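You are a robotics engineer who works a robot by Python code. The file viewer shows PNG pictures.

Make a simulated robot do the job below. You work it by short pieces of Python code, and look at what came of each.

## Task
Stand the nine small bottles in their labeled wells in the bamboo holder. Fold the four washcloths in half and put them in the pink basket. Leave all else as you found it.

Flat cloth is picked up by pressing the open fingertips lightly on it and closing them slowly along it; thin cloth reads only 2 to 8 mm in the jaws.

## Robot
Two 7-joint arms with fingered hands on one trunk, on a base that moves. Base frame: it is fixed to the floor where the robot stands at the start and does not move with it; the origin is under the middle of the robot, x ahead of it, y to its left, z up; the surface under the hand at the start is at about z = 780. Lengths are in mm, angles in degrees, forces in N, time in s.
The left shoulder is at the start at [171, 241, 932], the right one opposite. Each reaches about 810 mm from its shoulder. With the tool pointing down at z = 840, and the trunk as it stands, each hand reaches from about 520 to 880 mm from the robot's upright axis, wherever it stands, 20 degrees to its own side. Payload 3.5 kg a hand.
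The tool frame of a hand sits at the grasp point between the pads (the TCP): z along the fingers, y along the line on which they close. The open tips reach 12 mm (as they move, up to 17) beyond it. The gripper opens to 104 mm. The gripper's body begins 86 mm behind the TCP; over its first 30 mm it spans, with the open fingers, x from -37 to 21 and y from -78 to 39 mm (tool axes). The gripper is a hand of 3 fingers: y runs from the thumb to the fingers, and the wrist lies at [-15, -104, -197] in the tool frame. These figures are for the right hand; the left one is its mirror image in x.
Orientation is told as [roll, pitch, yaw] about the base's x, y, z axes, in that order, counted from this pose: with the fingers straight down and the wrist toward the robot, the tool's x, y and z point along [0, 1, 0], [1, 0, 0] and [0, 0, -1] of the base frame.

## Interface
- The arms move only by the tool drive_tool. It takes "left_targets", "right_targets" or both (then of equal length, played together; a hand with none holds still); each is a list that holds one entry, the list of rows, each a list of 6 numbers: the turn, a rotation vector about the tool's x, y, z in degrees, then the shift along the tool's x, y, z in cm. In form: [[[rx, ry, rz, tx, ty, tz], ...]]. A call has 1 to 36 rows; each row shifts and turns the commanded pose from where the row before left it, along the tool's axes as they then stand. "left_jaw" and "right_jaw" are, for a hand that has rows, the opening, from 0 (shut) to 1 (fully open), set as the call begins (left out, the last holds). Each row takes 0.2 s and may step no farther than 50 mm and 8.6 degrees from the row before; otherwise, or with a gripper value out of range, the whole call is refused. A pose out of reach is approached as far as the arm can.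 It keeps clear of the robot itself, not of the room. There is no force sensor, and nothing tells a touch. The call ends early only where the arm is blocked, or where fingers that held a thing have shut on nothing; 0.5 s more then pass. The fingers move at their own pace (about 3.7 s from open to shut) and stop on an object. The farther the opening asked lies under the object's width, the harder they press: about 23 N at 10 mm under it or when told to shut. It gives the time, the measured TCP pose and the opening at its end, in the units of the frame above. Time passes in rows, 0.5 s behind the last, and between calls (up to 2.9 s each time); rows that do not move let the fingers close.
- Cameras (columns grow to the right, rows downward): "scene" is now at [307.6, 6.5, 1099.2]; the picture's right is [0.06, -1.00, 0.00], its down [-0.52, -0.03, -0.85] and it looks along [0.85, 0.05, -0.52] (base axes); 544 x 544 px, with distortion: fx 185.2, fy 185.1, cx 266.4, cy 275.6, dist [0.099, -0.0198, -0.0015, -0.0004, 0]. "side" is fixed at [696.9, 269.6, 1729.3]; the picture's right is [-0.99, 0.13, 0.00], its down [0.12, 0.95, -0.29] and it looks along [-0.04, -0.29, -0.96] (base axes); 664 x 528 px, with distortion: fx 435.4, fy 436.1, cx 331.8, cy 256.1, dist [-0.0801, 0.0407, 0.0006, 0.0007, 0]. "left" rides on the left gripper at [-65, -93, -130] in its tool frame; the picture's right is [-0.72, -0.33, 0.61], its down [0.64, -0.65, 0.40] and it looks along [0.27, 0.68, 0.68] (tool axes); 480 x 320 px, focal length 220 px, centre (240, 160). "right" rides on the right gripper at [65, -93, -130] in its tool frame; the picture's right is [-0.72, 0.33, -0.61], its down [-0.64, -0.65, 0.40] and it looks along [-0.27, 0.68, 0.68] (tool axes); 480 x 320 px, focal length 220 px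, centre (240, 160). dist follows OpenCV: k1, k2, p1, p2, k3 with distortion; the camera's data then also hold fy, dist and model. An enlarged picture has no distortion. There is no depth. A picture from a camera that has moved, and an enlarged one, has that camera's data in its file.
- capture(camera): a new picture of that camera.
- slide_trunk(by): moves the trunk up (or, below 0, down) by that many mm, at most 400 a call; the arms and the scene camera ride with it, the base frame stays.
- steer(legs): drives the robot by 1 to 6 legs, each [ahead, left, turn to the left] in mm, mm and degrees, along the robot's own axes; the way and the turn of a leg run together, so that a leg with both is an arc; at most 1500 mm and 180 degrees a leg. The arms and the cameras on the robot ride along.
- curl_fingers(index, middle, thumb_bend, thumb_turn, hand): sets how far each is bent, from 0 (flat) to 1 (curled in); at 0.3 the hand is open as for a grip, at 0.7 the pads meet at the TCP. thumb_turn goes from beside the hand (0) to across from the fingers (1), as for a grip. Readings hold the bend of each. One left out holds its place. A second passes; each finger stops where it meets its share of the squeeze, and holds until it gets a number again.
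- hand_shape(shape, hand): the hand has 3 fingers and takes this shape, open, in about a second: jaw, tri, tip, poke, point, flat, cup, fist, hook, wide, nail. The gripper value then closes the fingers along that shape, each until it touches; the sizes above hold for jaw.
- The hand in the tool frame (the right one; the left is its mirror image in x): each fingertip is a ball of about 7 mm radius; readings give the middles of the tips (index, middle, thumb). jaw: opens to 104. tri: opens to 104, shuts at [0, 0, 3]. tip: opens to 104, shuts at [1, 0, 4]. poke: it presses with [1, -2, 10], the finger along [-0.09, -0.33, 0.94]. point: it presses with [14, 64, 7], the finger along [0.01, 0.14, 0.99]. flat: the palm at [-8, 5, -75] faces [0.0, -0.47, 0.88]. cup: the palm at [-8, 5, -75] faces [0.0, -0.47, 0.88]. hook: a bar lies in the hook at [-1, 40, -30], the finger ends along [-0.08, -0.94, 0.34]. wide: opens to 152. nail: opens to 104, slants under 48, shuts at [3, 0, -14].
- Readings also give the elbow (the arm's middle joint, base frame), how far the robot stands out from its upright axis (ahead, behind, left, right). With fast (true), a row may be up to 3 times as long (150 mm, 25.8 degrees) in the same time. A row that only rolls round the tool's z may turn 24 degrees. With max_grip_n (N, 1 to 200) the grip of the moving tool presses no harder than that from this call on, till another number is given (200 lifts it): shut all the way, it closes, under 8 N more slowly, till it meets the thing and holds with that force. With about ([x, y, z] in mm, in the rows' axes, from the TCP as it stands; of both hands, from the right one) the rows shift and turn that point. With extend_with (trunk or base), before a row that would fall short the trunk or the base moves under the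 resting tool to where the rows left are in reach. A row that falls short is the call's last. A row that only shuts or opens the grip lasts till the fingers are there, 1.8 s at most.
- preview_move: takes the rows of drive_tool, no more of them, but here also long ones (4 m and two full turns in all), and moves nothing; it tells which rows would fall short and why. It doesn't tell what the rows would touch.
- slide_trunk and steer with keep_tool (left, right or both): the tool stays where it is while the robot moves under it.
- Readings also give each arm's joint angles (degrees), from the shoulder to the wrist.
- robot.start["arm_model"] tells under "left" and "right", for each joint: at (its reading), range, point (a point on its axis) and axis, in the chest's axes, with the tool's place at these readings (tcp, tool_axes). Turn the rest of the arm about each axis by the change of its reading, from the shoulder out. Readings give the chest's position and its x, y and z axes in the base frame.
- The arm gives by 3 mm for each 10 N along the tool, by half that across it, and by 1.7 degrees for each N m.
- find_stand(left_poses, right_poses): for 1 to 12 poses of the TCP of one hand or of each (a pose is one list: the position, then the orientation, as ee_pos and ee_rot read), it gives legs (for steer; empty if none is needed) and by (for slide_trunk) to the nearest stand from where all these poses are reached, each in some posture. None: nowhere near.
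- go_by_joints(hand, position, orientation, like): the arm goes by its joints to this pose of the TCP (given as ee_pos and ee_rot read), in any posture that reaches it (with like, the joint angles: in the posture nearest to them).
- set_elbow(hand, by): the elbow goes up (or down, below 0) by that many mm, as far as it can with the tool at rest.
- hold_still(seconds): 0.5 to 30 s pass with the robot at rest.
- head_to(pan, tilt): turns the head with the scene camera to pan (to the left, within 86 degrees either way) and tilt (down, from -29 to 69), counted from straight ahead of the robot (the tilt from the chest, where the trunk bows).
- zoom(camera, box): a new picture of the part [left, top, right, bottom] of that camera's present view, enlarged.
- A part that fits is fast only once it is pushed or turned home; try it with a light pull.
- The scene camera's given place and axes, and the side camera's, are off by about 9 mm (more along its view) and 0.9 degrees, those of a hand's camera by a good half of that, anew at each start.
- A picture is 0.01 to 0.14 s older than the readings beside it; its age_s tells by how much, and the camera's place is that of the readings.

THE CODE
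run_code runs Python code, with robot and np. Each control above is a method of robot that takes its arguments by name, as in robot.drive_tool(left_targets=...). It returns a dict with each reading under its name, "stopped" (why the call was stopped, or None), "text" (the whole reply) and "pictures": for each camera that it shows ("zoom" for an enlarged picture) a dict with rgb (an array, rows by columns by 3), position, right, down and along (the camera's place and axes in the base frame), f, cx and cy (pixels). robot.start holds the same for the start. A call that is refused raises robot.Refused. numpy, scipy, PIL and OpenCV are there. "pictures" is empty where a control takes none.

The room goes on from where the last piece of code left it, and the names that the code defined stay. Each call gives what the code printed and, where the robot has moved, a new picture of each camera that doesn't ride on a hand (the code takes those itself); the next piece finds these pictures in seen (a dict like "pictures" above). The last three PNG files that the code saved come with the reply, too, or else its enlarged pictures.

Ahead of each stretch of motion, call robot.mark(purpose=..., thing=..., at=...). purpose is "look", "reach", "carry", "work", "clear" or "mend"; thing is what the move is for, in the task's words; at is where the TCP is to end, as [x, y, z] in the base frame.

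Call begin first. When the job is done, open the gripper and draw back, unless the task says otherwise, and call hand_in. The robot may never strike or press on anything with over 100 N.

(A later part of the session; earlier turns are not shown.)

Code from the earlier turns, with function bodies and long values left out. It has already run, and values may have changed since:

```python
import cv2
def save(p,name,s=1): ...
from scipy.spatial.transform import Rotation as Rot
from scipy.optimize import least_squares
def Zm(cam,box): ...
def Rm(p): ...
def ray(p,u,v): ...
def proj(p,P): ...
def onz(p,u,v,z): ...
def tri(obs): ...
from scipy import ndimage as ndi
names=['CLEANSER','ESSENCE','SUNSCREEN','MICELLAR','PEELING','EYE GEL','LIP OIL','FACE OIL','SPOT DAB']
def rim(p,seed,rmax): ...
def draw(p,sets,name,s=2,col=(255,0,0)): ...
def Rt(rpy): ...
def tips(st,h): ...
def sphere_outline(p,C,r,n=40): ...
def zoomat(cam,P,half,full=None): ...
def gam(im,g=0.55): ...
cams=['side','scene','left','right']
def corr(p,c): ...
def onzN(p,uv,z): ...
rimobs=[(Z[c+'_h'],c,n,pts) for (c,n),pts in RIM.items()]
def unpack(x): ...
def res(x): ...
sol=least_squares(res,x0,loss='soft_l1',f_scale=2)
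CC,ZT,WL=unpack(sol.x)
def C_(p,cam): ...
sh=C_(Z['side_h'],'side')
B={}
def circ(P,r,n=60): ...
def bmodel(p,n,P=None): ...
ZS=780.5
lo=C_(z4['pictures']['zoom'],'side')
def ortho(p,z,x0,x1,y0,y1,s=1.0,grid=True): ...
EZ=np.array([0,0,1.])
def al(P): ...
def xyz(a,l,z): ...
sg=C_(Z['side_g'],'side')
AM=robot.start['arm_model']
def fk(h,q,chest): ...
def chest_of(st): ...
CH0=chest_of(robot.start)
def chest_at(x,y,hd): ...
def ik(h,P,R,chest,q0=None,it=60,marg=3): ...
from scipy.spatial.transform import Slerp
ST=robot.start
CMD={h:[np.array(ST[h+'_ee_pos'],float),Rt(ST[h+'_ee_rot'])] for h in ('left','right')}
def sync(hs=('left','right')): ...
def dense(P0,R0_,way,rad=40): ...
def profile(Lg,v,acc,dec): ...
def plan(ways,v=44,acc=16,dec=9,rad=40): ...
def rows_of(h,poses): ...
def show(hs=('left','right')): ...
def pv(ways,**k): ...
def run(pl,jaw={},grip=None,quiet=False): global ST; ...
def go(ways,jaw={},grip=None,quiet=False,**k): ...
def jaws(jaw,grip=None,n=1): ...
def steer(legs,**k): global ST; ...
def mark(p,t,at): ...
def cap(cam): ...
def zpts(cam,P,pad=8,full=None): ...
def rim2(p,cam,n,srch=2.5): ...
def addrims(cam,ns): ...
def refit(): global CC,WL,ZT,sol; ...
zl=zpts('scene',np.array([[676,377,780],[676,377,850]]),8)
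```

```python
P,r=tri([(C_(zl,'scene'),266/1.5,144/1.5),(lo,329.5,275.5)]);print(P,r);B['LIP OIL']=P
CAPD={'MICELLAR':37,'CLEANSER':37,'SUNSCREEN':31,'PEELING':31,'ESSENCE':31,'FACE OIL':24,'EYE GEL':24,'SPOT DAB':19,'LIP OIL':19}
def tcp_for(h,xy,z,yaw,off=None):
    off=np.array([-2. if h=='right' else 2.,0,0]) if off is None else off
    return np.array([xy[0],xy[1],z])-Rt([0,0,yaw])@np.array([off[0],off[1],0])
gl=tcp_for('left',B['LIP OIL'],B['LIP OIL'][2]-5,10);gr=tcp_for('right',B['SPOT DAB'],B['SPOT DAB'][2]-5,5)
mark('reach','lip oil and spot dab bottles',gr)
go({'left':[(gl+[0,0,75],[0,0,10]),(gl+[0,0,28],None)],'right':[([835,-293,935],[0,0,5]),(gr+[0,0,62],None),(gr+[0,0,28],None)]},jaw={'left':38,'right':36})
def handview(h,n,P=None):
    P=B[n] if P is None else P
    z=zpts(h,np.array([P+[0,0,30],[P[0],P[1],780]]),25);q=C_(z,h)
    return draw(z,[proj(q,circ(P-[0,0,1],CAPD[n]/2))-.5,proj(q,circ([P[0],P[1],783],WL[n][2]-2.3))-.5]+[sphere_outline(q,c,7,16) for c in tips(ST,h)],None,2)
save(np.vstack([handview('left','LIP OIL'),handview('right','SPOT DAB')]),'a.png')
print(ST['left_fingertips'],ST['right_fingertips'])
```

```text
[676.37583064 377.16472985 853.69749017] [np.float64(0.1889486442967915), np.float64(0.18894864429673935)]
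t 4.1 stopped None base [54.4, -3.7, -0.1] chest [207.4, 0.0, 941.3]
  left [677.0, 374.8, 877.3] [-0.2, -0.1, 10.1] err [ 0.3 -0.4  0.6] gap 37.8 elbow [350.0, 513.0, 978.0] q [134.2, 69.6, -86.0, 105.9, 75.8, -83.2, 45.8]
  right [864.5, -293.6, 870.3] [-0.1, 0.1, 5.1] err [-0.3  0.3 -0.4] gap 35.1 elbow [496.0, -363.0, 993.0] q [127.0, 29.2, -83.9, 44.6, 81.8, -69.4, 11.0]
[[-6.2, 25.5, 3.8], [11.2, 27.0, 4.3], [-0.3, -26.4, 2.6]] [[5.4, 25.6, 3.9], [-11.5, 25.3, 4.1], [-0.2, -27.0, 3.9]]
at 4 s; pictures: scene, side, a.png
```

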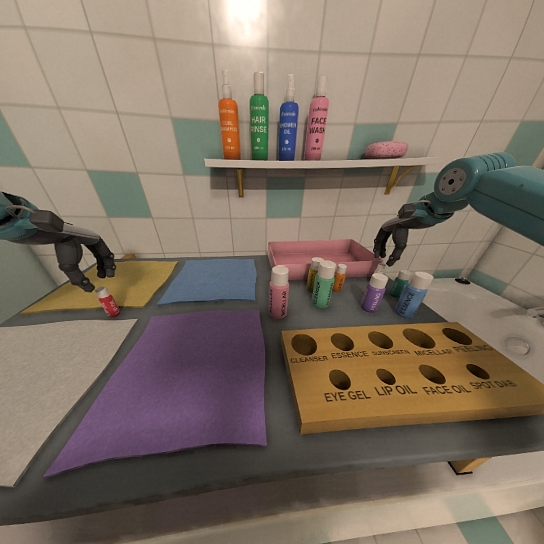

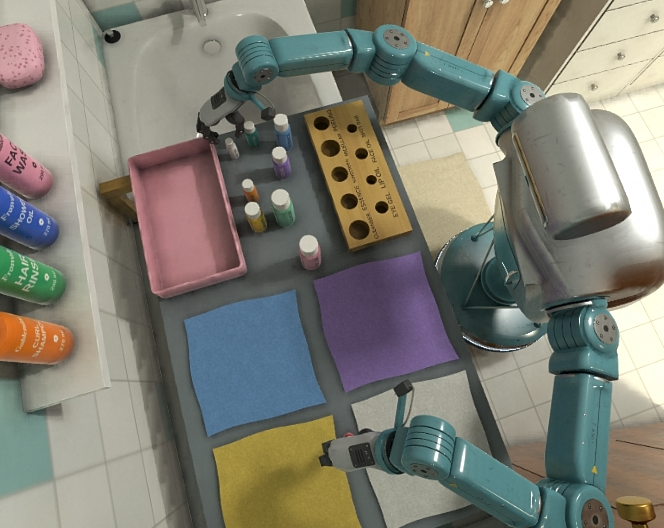

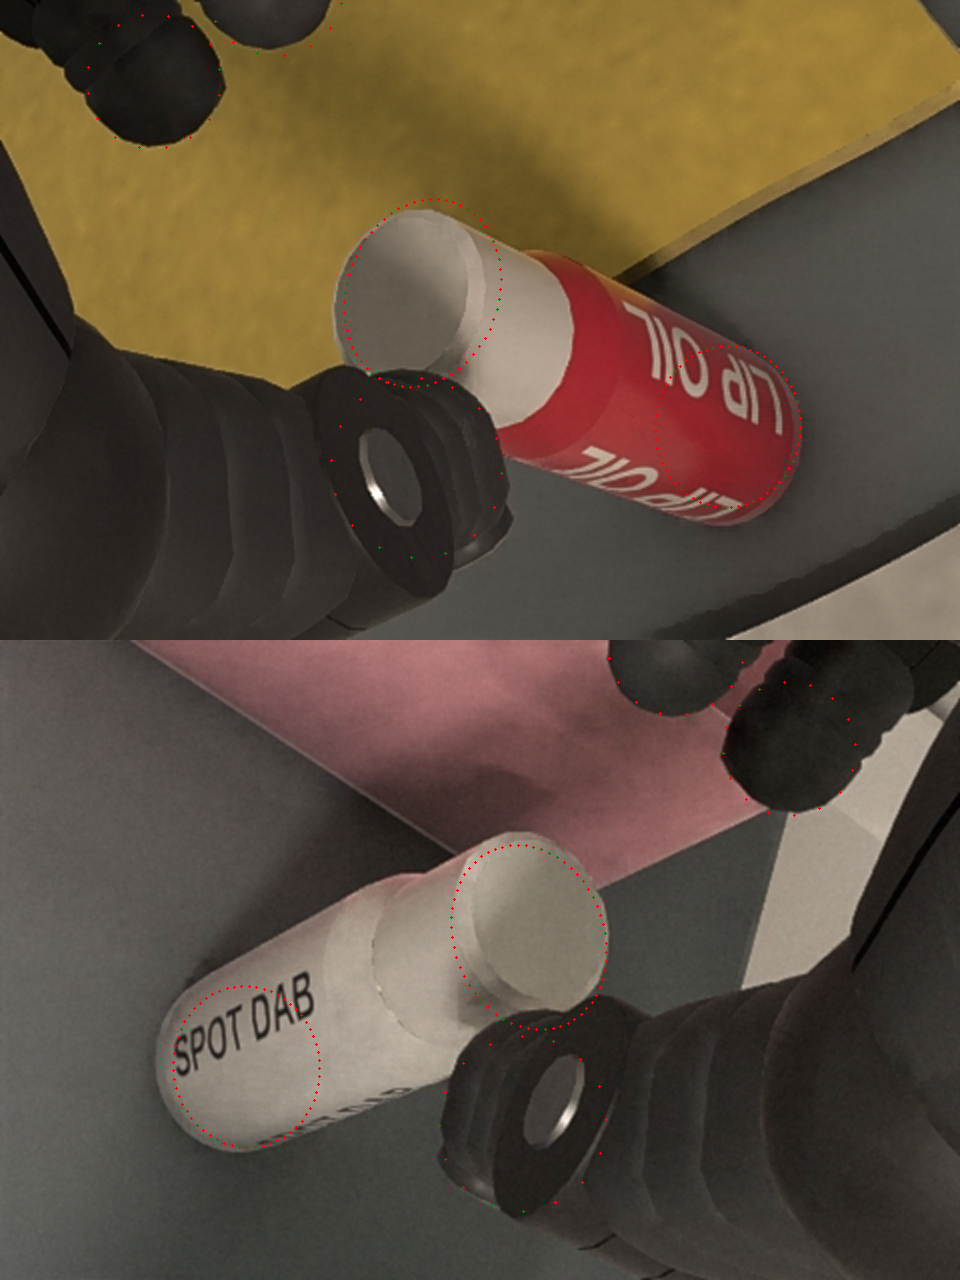

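```python
zz=Zm('side',[480,420,664,528]);q=C_(zz,'side')
draw(zz,[proj(q,np.array([[300,577,z] for z in range(500,1100,10)])),sphere_outline(q,np.array(ST['left_elbow']),55)],'a.png',1.5)
g=sg
for z in (900,950,1000,1050): print(z,onz(sg,925/1.6,757/1.6,z).round(0),onz(sg,868/1.6,757/1.6,z).round(0),onz(sg,985/1.6,765/1.6,z).round(0))
```

```text
900 [199. 536. 900.] [232. 532. 900.] [166. 545. 900.]
950 [229. 520. 950.] [260. 516. 950.] [198. 528. 950.]
1000 [ 259.  504. 1000.] [ 288.  501. 1000.] [ 230.  512. 1000.]
1050 [ 289.  488. 1050.] [ 316.  485. 1050.] [ 262.  495. 1050.]
at 4 s; pictures: a.png
```

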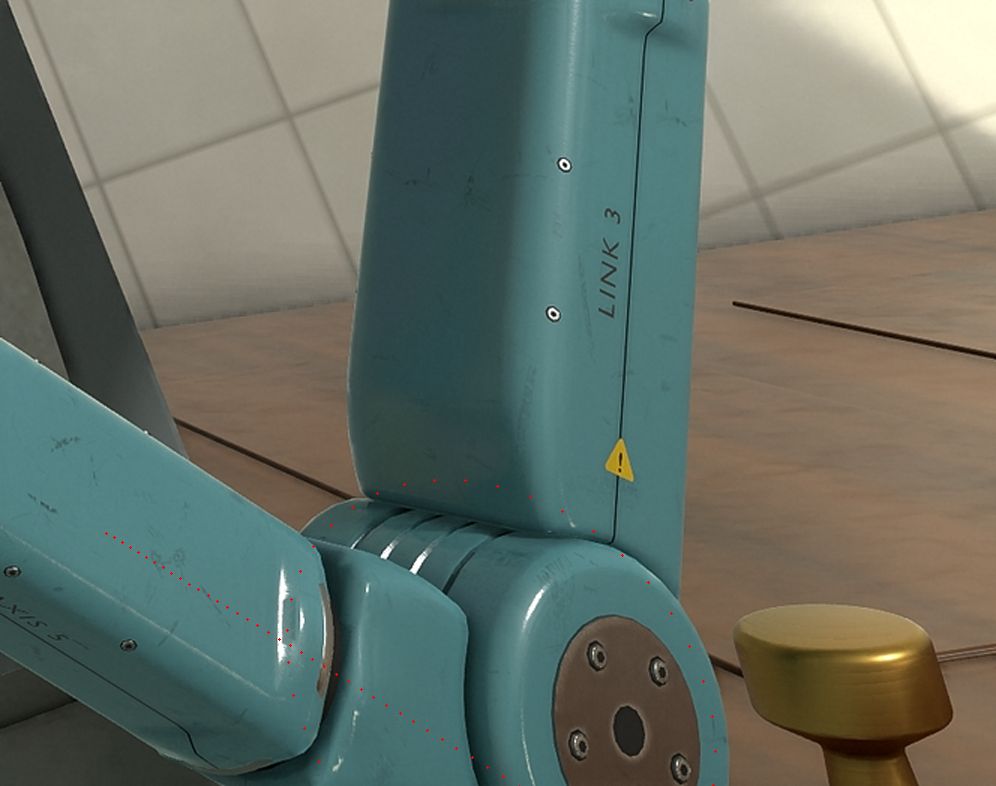

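```python
mark('look','door beside the left elbow',ST['left_ee_pos'])
ST=robot.head_to(pan=65,tilt=20);show()
sl=cap('scene');print({a:b for a,b in sl.items() if a!='rgb'})
zk=zpts('scene',np.array([[200,520,900],[350,560,1150],[420,500,900],[200,520,1100]]),10,sl);save(zk,'a.png',2)
```

```text
t 5.8 stopped None base [54.4, -3.7, -0.1] chest [207.4, 0.0, 941.3]
  left [677.0, 374.8, 877.3] [-0.2, -0.1, 10.1] err [ 0.3 -0.4  0.6] gap 37.8 elbow [350.0, 513.0, 978.0] q [134.2, 69.6, -86.0, 105.9, 75.9, -83.2, 45.8]
  right [864.4, -293.7, 870.6] [-0.1, 0.1, 5.1] err [-0.4  0.2 -0.1] gap 35.1 elbow [496.0, -363.0, 993.0] q [127.0, 29.2, -83.8, 44.6, 81.9, -69.5, 11.0]
{'position': array([ 305.6,   95.3, 1120.5]), 'right': array([ 0.9059, -0.4236,  0.    ]), 'down': array([-0.1446, -0.3092, -0.94  ]), 'along': array([ 0.3981,  0.8515, -0.3413]), 'f': 185.2, 'cx': 266.4, 'cy': 275.6, 'fy': 185.1, 'dist': array([ 0.099 , -0.0198, -0.0015, -0.0004,  0.    ]), 'model': 'radial', 'age_s': 0.022}
at 6 s; pictures: scene, side, a.png
```

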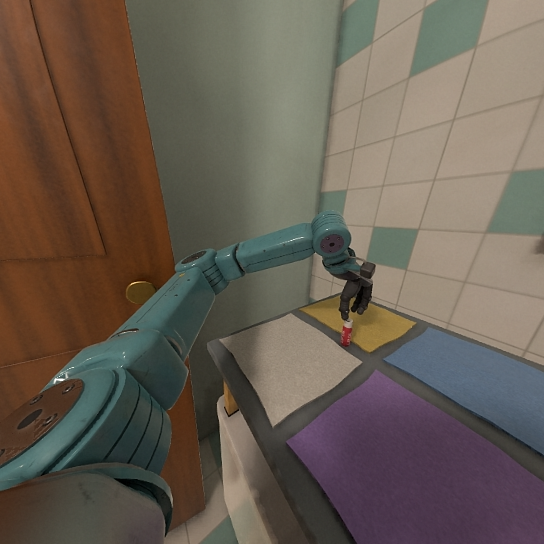

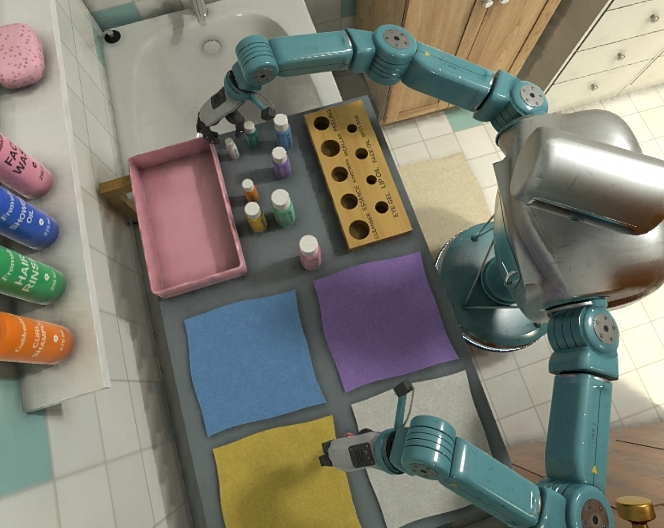

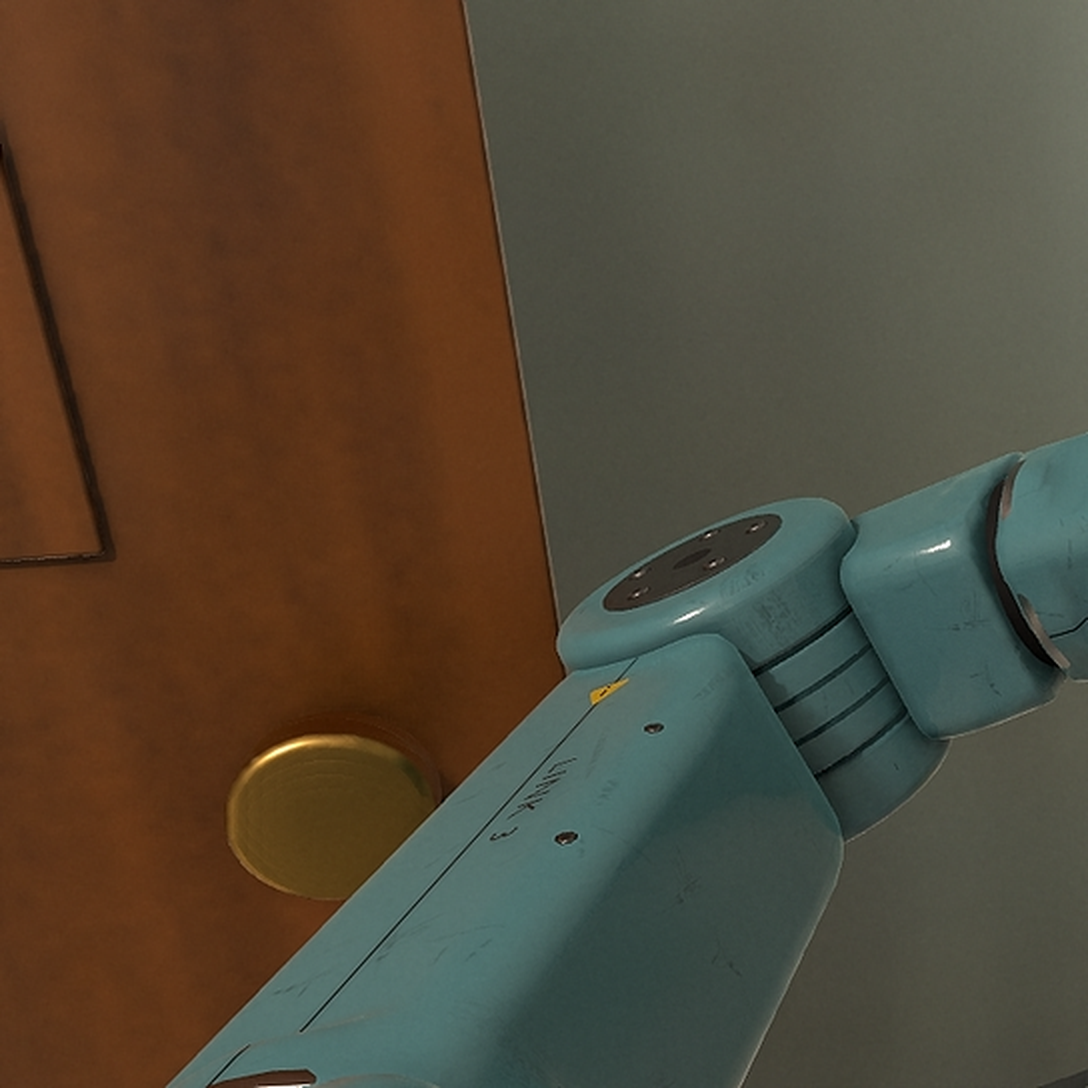

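```python
zk_=C_(zk,'scene');sl_=C_(sl,'scene')
print('knob face',tri([(zk_,328/2,822/2),(C_(zz,'side'),828/1.5,628/1.5)]))
print('door edge at y=577',[ (lambda o,d:(o+d*(577-o[1])/d[1]).round(0))(*ray(zk_,u/2,v/2)) for u,v in [(466,0),(560,630)]],onz(sl_,203,511,0))
print('yellow',[al(onz(sl_,u,v,784)).round(0) for u,v in [(300,307),(371,351),(416,322)]],'white',[al(onz(sl_,u,v,784)).round(0) for u,v in [(220,340),(290,314),(362,363),(273,426)]])
print('wall corner',[al(onz(sl_,307,300,z)).round(0) for z in (500,600,700)])
zy=zpts('scene',np.array([xyz(a,l,784) for a in (440,1020) for l in (-90,470)]),5,sl)
save(ortho(C_(zy,'scene'),784,350,1050,0,680,1.3),'a.png')
```

```text
knob face (array([227.71114054, 519.81594638, 948.82881964]), [np.float64(1.2256060797390396), np.float64(1.225606079739033)])
door edge at y=577 [array([ 293.,  577., 1172.]), array([292., 577., 983.])] [281.65322227 579.27242739   0.        ]
yellow [array([767., 457., 784.]), array([757., 203., 784.]), array([1004.,  197.,  784.])] white [array([458., 447., 784.]), array([704., 441., 784.]), array([701., 194., 784.]), array([453., 202., 784.])]
wall corner [array([1266.,  864.,  500.]), array([1112.,  730.,  600.]), array([959., 596., 700.])]
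at 6 s; pictures: a.png
```

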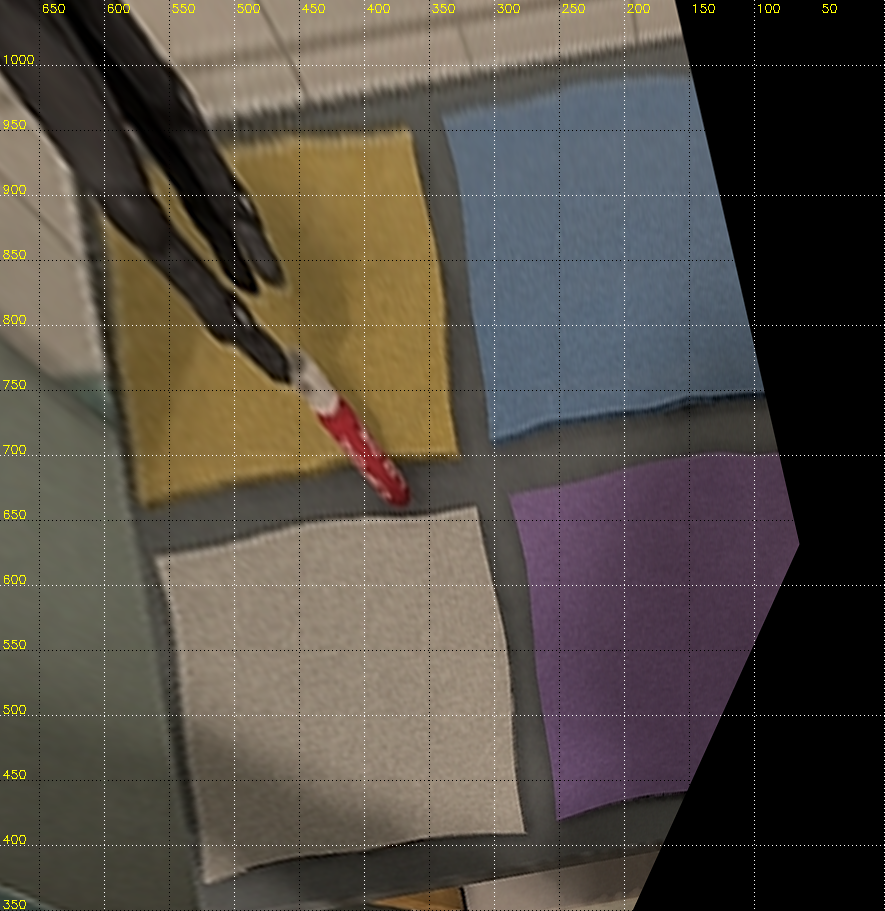

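```python
DOOR=dict(knob=np.array([228,520,949.]),edge=np.array([293,577.]))
mark('reach','lip oil and spot dab bottles',gr)
ST=robot.head_to(pan=-12,tilt=38)
gl=gl+[-.5,0,-.5];gr=gr+[.8,.3,0]
go({'left':[(gl,None)],'right':[(gr,None)]},v=14)
jaws({'left':0,'right':0},grip=10)
print(ST['left_fingertips'],ST['right_fingertips'])
save(np.vstack([handview('left','LIP OIL'),handview('right','SPOT DAB')]),'a.png')
```

```text
t 8.8 stopped None base [54.4, -3.7, -0.1] chest [208.0, -0.0, 940.1]
  left [676.3, 374.8, 848.3] [-0.2, 0.0, 10.1] err [ 0.1 -0.4  0.1] gap 37.8 elbow [345.0, 517.0, 966.0] q [131.0, 71.4, -86.9, 108.5, 73.5, -80.0, 47.6]
  right [865.3, -293.9, 843.2] [-0.1, 0.0, 5.1] err [-0.3 -0.3  0.5] gap 35.1 elbow [494.0, -372.0, 982.0] q [125.7, 31.1, -87.3, 48.2, 83.1, -65.9, 13.2]
t 10.8 stopped None base [54.4, -3.7, -0.1] chest [208.0, -0.0, 940.1]
  left [676.3, 374.8, 848.7] [-0.2, -0.1, 10.1] err [ 0.1 -0.4  0.5] gap 10.5 elbow [345.0, 517.0, 967.0] q [131.0, 71.4, -86.9, 108.5, 73.5, -80.0, 47.5]
  right [865.4, -293.8, 843.1] [-0.1, 0.1, 5.1] err [-0.2 -0.2  0.4] gap 11.3 elbow [495.0, -372.0, 982.0] q [125.7, 31.1, -87.3, 48.1, 83.1, -65.9, 13.2]
[[-6.4, 7.5, 3.8], [10.8, 11.2, 3.7], [0.0, -15.8, 2.9]] [[6.0, 11.7, 3.6], [-10.3, 8.5, 2.2], [0.5, -16.3, 3.3]]
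at 11 s; pictures: scene, side, a.png
```

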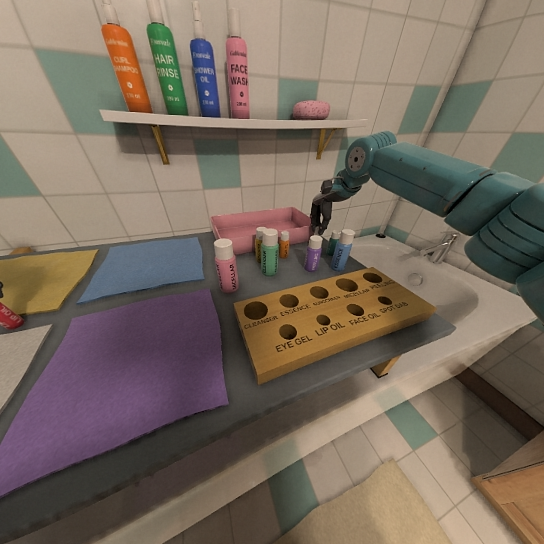

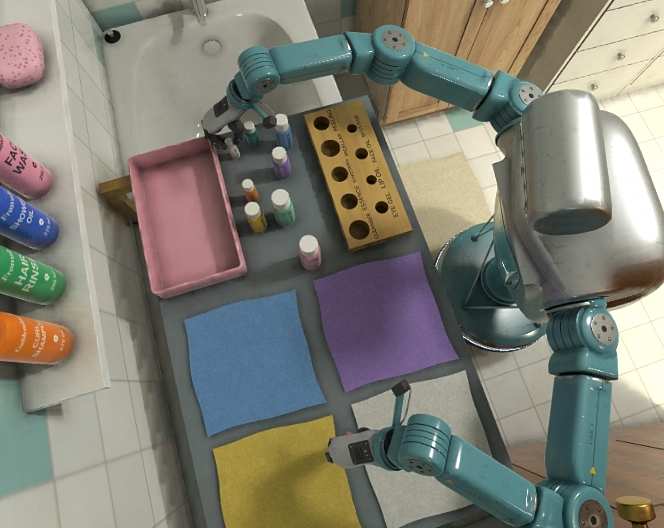

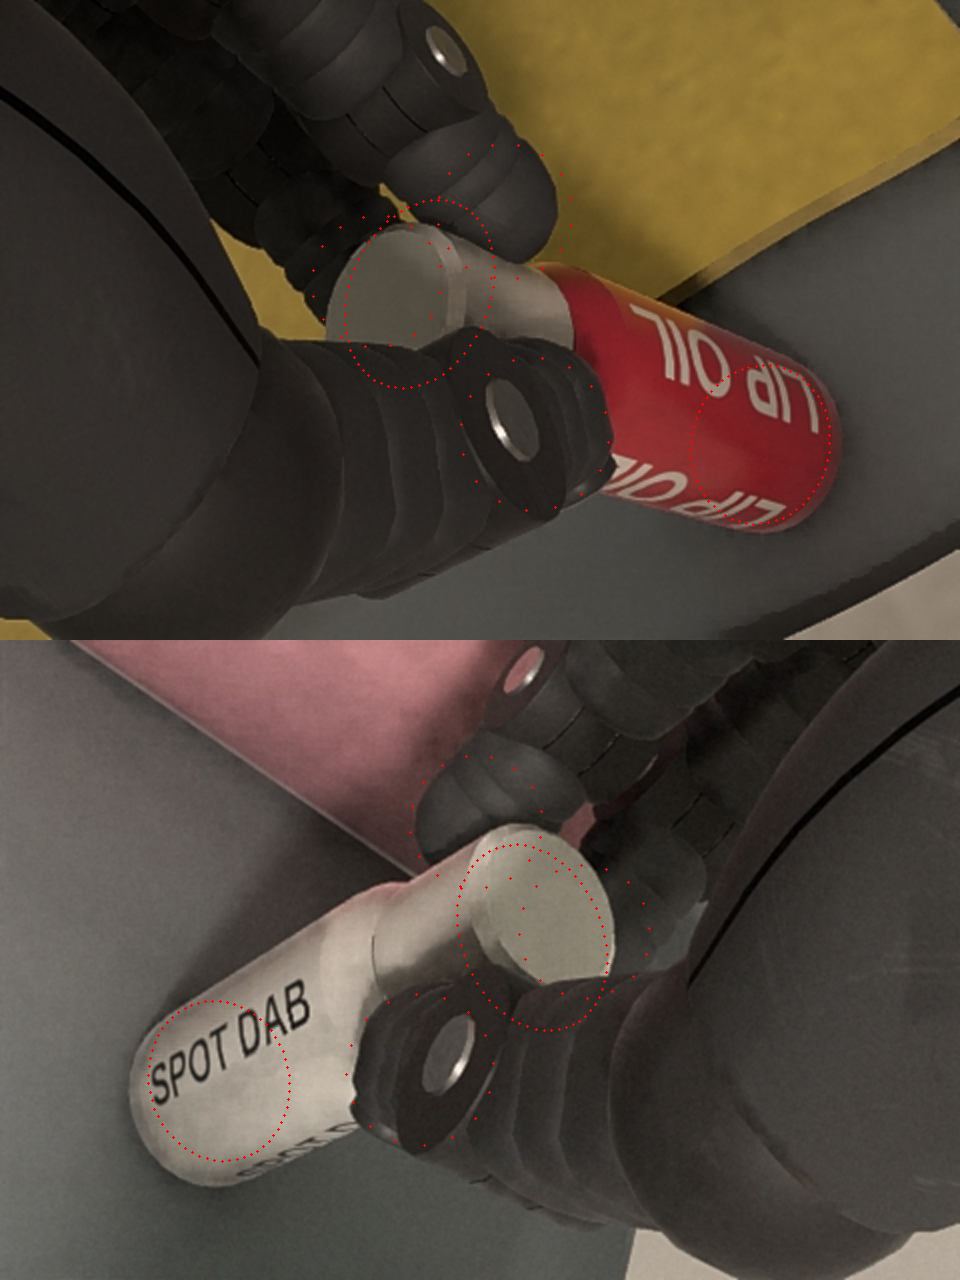

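```python
GZ={'SPOT DAB':gr[2]-ZS,'LIP OIL':gl[2]-ZS}  # TCP above the bottle's foot
hv=tcp_for('right',WL['SPOT DAB'],ZT+9+GZ['SPOT DAB'],5)
ways={'right':[([860,-294,905],None,30),([815,-297,972],None,50),([640,-308,968],None,60),(hv+[0,0,25],None,20),(hv,None)],
      'left':[(gl+[0,0,50],None),([585,110,905],[0,0,-10])]}
pv(ways)
mark('carry','spot dab bottle',hv)
go(ways)
def bottleview(h,n,cam,off=(0,0),s=2,name=None):
    P,R=np.array(ST[h+'_ee_pos']),Rt(ST[h+'_ee_rot']);o=np.array([(-2. if h=='right' else 2.),0,0])
    foot=P+R@(o+[0,0,GZ[n]])+[off[0],off[1],0];top=P+R@(o+[0,0,GZ[n]-(B[n][2]-ZS)]);w=np.array([*WL[n][:2],ZT])
    z=zpts(cam,np.vstack([circ(w,WL[n][2]+6,8),circ(top,WL[n][2]+3,8)]),2);q=C_(z,cam)
    im=draw(z,[proj(q,circ(foot+[0,0,2],WL[n][2]-2.2,40))-.5,proj(q,circ(top-[0,0,1],CAPD[n]/2,30))-.5],None,s)
    zz=dict(z);zz['rgb']=im
    for u in proj(q,circ(w,WL[n][2],40)): cv2.circle(im,(int(round(u[0]*s-.5)),int(round(u[1]*s-.5))),1,(0,255,0),-1)
    return im,q
for cam,fn,s in (('right','a.png',2),('scene','b.png',1.5),('side','c.png',1.5)):
    im,q=bottleview('right','SPOT DAB',cam,s=s);save(im,fn)
```

```text
13 rows: every row is in reach
left fingertips at the last pose, as now bent (base frame): [[592.0, 103.0, 901.0], [597.0, 119.0, 901.0], [569.0, 113.0, 902.0]]
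right fingertips at the last pose, as now bent (base frame): [[584.0, -305.0, 880.0], [582.0, -322.0, 881.0], [557.0, -313.0, 881.0]]
t 13.8 stopped None base [54.4, -3.7, -0.1] chest [207.6, 0.0, 941.0]
  right [572.1, -312.0, 884.4] [-0.1, 0.1, 5.0] err [-0.7 -0.2  0.3] gap 9.8 elbow [302.0, -531.0, 971.0] q [139.4, 78.9, -82.0, 129.2, 87.2, -85.8, 46.0]
  left [584.9, 109.6, 905.3] [0.1, -0.2, -9.8] err [-0.1 -0.4  0.3] gap 9.8 elbow [449.0, 413.0, 1042.0] q [140.3, 40.2, -80.8, 123.9, 84.2, -90.5, 74.8]
at 14 s; pictures: scene, side, a.png, b.png, c.png
```

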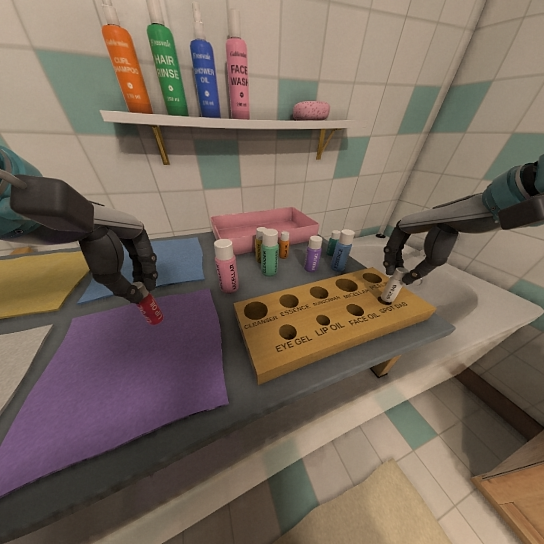

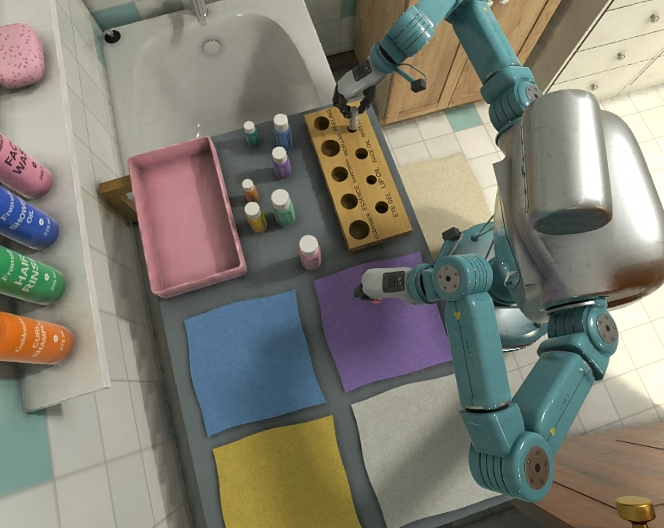

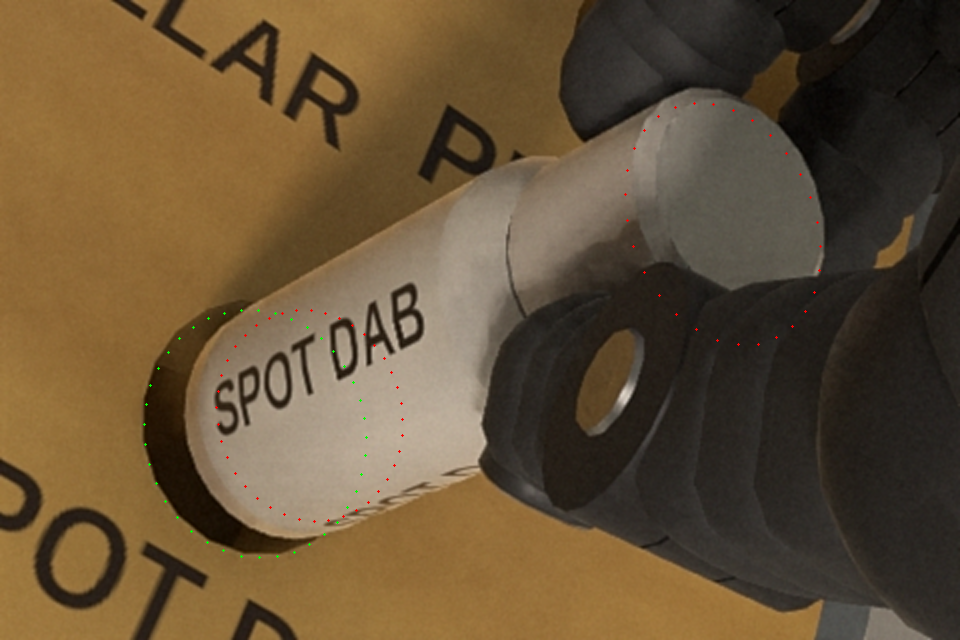

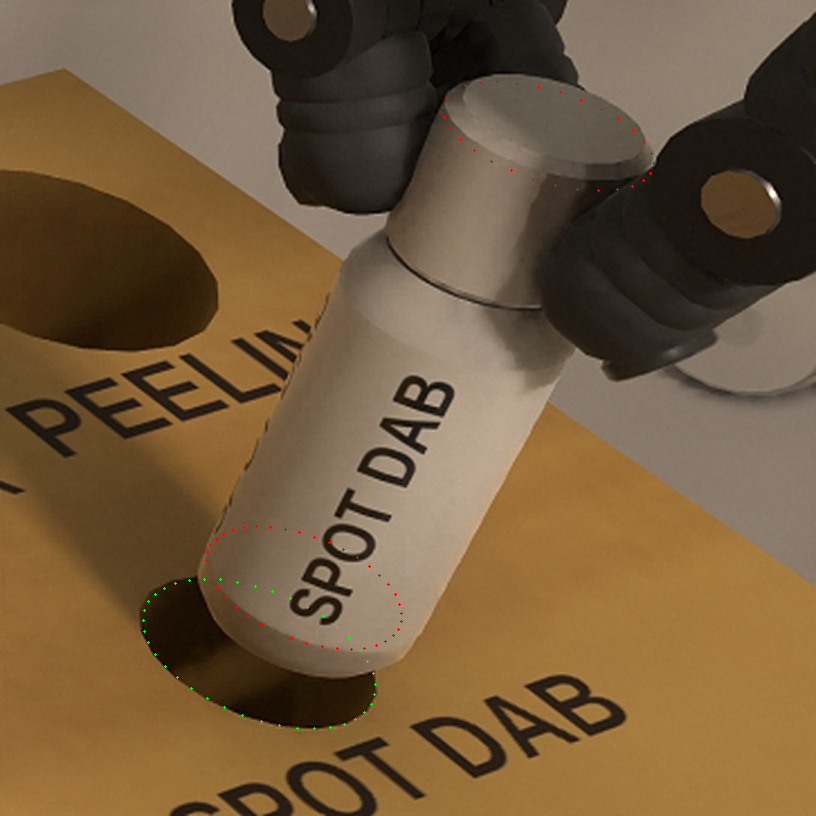

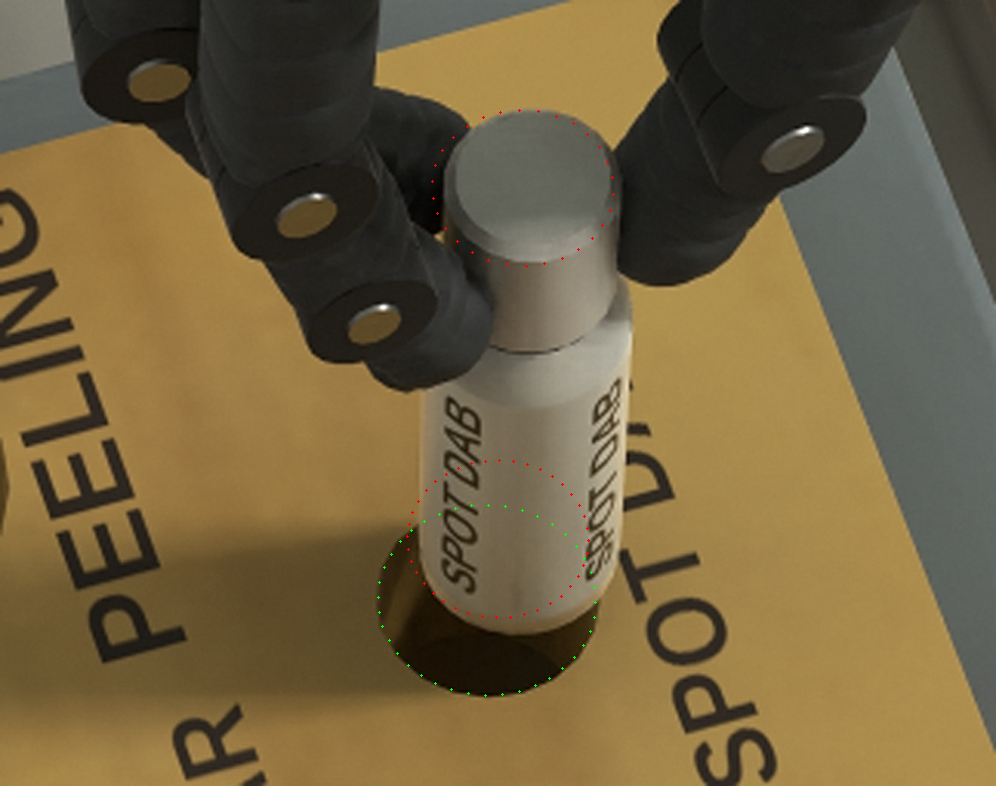

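```python
def axisfit(h,n,camsu=None,dbg=None):
    camsu=camsu or (h,'scene','side')
    P,R=np.array(ST[h+'_ee_pos']),Rt(ST[h+'_ee_rot']);o=np.array([(-2. if h=='right' else 2.),0,0])
    Hh=B[n][2]-ZS;foot=P+R@(o+[0,0,GZ[n]]);top=foot+[0,0,Hh];r0=WL[n][2]-1.3
    A=[];b=[];ims=[];info=[]
    ss=np.linspace(5,Hh*.62,40);tt=np.arange(-r0-8,r0+8,0.1)
    for cam in camsu:
        z=zpts(cam,np.vstack([circ(foot-[0,0,9],r0+9,8),circ(top,r0+5,8)]),2);q=C_(z,cam)
        d=foot-q['position'];d[2]=0;dist=np.linalg.norm(d);d/=dist;nn=np.array([-d[1],d[0],0])
        X=foot+ss[:,None,None]*EZ+tt[None,:,None]*nn
        uv=(proj(q,X.reshape(-1,3))-.5).astype(np.float32).reshape(len(ss),len(tt),2)
        im=cv2.remap(z['rgb'],uv[...,0],uv[...,1],cv2.INTER_CUBIC).astype(float)
        f=np.log(im+12);f=np.concatenate([f.mean(2,keepdims=True)*.5,f-f.mean(2,keepdims=True)],2)
        G=np.linalg.norm(ndi.gaussian_filter1d(f,2.5,axis=1,order=1),axis=2);G=np.minimum(G,.02)**.7
        best=(-1,)
        for k in np.arange(-.12,.121,.004):
            sc_=np.mean([np.interp(tt+k*s,tt,G[i]) for i,s in enumerate(ss)],0)
            for rr in np.arange(r0-.6,r0+.71,.1):
                w=rr/np.sqrt(1-(rr/dist)**2);cs=np.arange(-7,7,.1)
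                v=np.sqrt(np.interp(cs-w,tt,sc_)*np.interp(cs+w,tt,sc_));j=v.argmax()
                if v[j]>best[0]: best=(v[j],cs[j],k,rr,w)
        _,c,k,rr,w=best
        # correct by where this same view sees the well's rim
        pts=rim2(z,cam,n,1.8);dw=np.zeros(2)
        if len(pts)>22:
            Q=onzN(q,pts,ZT)[:,:2];dw=least_squares(lambda c_:np.r_[np.linalg.norm(Q-WL[n][:2]-c_,axis=1)-WL[n][2],c_*.3],[0,0],loss='soft_l1',f_scale=.2).x
        c2=c-dw@nn[:2]
        A.append(nn[:2]);b.append((c2,k));info.append((cam,round(c,1),round(k,3),round(rr,1),'rim',len(pts),dw.round(1).tolist()))
        ims.append(draw(z,[proj(q,foot+ss[::2,None]*EZ+(c+k*ss[::2]+sg_*w)[:,None]*nn)-.5 for sg_ in(-1,1)]+([pts[::2]] if len(pts) else []),None,1))
    A=np.array(A);b=np.array(b);x=np.linalg.lstsq(A,b,rcond=None)[0];resid=A@x-b
    F=foot[:2]+x[:,0];print(info);print('foot-well',(F-WL[n][:2]).round(2),'slope',x[:,1].round(3),'resid',resid[:,0].round(2),resid[:,1].round(3))
    if dbg:
        Hm=max(i.shape[0] for i in ims);save(np.hstack([np.pad(i,((0,Hm-i.shape[0]),(0,0),(0,0))) for i in ims]),dbg)
    return np.r_[F,foot[2]],x[:,1],np.abs(resid[:,0]).max()
F,sl_k,rs=axisfit('right','SPOT DAB',dbg='a.png')
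```

```text
[('right', np.float64(0.5), np.float64(0.016), np.float64(11.4), 'rim', 32, [0.3, 0.4]), ('scene', np.float64(-1.2), np.float64(0.028), np.float64(11.2), 'rim', 49, [0.2, 0.1]), ('side', np.float64(-2.1), np.float64(0.012), np.float64(11.3), 'rim', 38, [0.2, 0.3])]
foot-well [-3.03  0.63] slope [0.018 0.014] resid [-0.22  0.28 -0.12] [ 0.005 -0.006  0.002]
at 14 s; pictures: a.png
```

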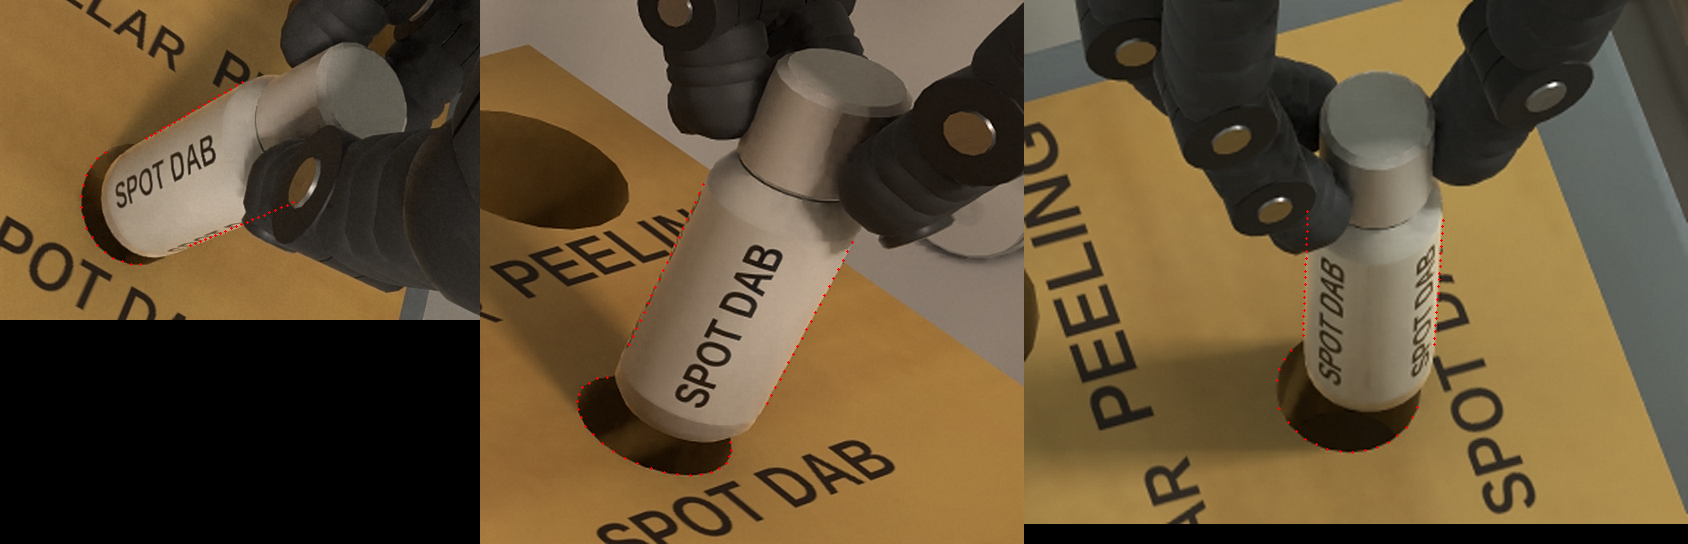

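```python
ZF=787.0
def insert(h,n,F,k):
    d=np.r_[WL[n][:2]-F[:2],0];P=CMD[h][0]
    p1=P+d+[0,0,ZT+3.5-F[2]];p2=P+d+[-k[0]*12,-k[1]*12,ZF+.3-F[2]]
    mark('carry',n.lower()+' bottle',p2)
    go({h:[(p1,None,2),(p2,None)]},v=9,acc=5,dec=4)
def seated(h,n,fn='a.png'):
    w=np.array([*WL[n][:2],ZF]);top=w+[0,0,B[n][2]-ZS];ims=[]
    for cam in ('scene','side'):
        z=zpts(cam,np.vstack([circ(w+[0,0,20],WL[n][2]+8,8),circ(top+[0,0,8],WL[n][2]+8,8)]),2);q=C_(z,cam)
        ims.append(draw(z,[proj(q,circ(top-[0,0,1],CAPD[n]/2,30))-.5,proj(q,circ([w[0],w[1],ZT],WL[n][2],30))-.5],None,1)[:524])
    im=np.hstack(ims)
    if fn: save(im,fn)
    return im
insert('right','SPOT DAB',F,sl_k)
seated('right','SPOT DAB');
```

```text
t 15.5 stopped None base [54.4, -3.7, -0.1] chest [207.4, 0.1, 941.0]
  right [575.8, -312.5, 850.5] [-0.1, 0.0, 5.0] err [0.2 0.1 1.4] gap 10.1 elbow [295.0, -534.0, 960.0] q [134.7, 81.1, -84.1, 131.9, 82.3, -81.1, 47.0]
at 16 s; pictures: scene, side, a.png
```

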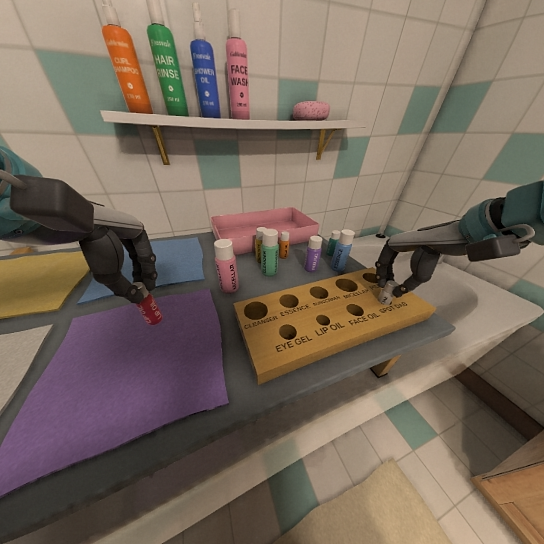

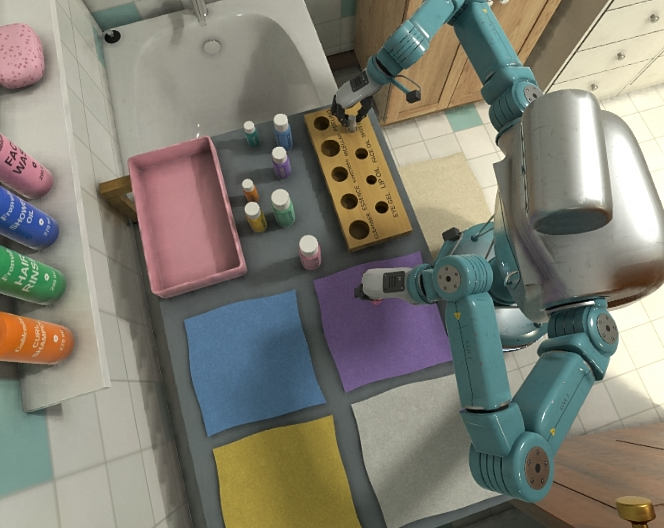

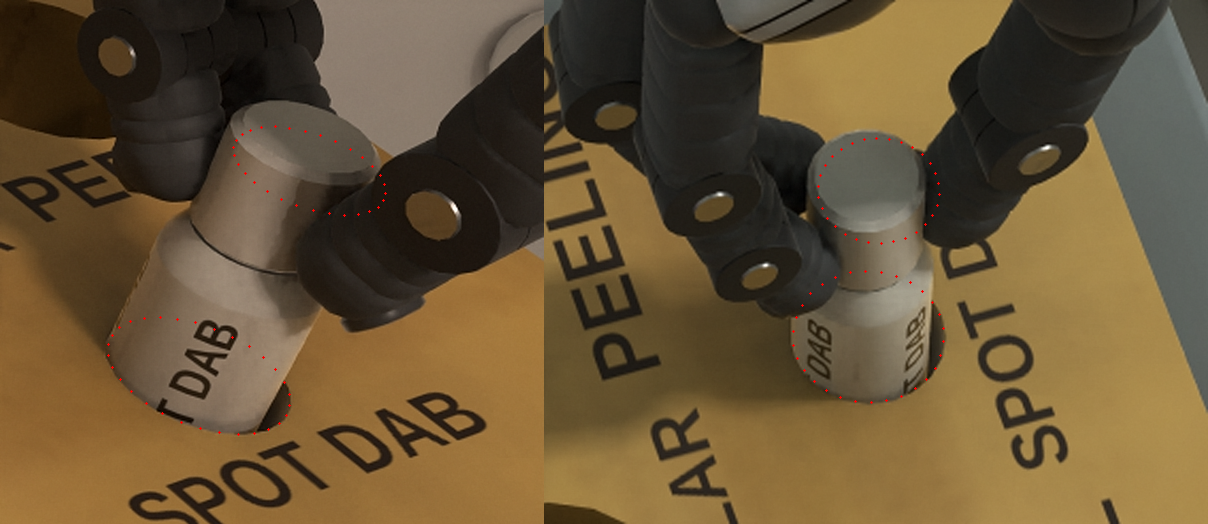

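```python
ZF=787.7
def insert(h,n,F,k):
    d=np.r_[WL[n][:2]-F[:2],0];P=np.array(ST[h+'_ee_pos'])
    p1=P+d+[0,0,ZT+3.5-F[2]];p2=P+d+[-k[0]*15,-k[1]*15,ZF+.3-F[2]]
    mark('carry',n.lower()+' bottle',p2)
    go({h:[(p1,None,2),(p2,None)]},v=9,acc=5,dec=4)
mark('clear','spot dab bottle',CMD['right'][0]+[0,0,40])
jaws({'right':34})
gr=tcp_for('right',B['EYE GEL'],B['EYE GEL'][2]-5,20)
hv=tcp_for('left',WL['LIP OIL'],ZT+9+GZ['LIP OIL'],-35)
P=CMD['right'][0]
ways={'right':[(P+[0,0,50],None,25),([660,-320,935],[0,0,12],40),(gr+[-5,0,82],[0,0,20],35),(gr,None)],
      'left':[([560,-60,915],[0,0,-30],60),(hv+[0,0,16],[0,0,-35],14),(hv,None)]}
pv(ways)
```

```text
t 16.9 stopped None base [54.4, -3.7, -0.1] chest [207.6, 0.0, 941.0]
  right [575.7, -312.5, 849.6] [-0.1, 0.1, 5.0] err [0.1 0.1 0.5] gap 31.2 elbow [295.0, -534.0, 960.0] q [134.6, 81.1, -84.2, 132.0, 82.2, -81.1, 47.0]
12 rows: every row is in reach
left fingertips at the last pose, as now bent (base frame): [[550.0, -183.0, 886.0], [562.0, -170.0, 886.0], [533.0, -165.0, 887.0]]
right fingertips at the last pose, as now bent (base frame): [[835.0, -313.0, 845.0], [841.0, -329.0, 845.0], [791.0, -335.0, 846.0]]
at 17 s; pictures: scene, side
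```

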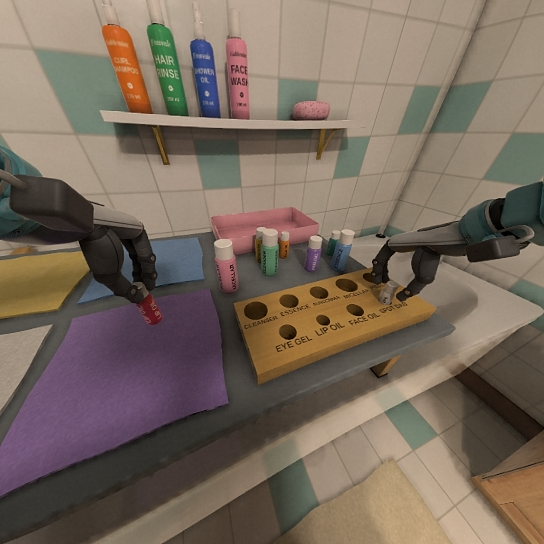

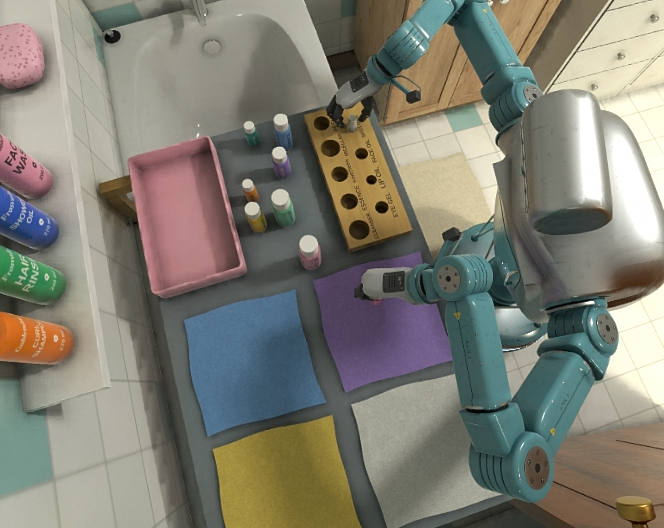

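```python
mark('carry','lip oil bottle (right hand reaches for eye gel)',hv)
go(ways,jaw={'right':42})
GZ['EYE GEL']=gr[2]-ZS
F,sl_k,rs=axisfit('left','LIP OIL',dbg='a.png')
save(handview('right','EYE GEL'),'b.png')
```

```text
t 19.8 stopped None base [54.4, -3.7, -0.1] chest [207.6, 0.0, 940.8]
  right [814.3, -326.2, 848.7] [-0.1, -0.1, 19.9] err [-0.8  0.4  0.2] gap 39.4 elbow [455.0, -433.0, 978.0] q [126.1, 44.8, -86.0, 62.5, 92.6, -66.8, -1.9]
  left [546.6, -173.0, 890.1] [-0.2, -0.2, -34.9] err [0.  0.1 0.5] gap 10.5 elbow [481.0, 180.0, 1083.0] q [145.6, -6.2, -88.1, 91.4, 85.9, -71.9, 68.9]
[('left', np.float64(1.9), np.float64(0.012), np.float64(11.0), 'rim', 36, [0.0, 0.6]), ('scene', np.float64(-0.0), np.float64(0.032), np.float64(11.2), 'rim', 42, [0.1, 0.1]), ('side', np.float64(-1.9), np.float64(0.016), np.float64(11.1), 'rim', 43, [0.2, -0.0])]
foot-well [-1.7   0.99] slope [0.025 0.016] resid [-0.01  0.01 -0.01] [ 0.004 -0.004  0.003]
at 20 s; pictures: scene, side, a.png, b.png
```

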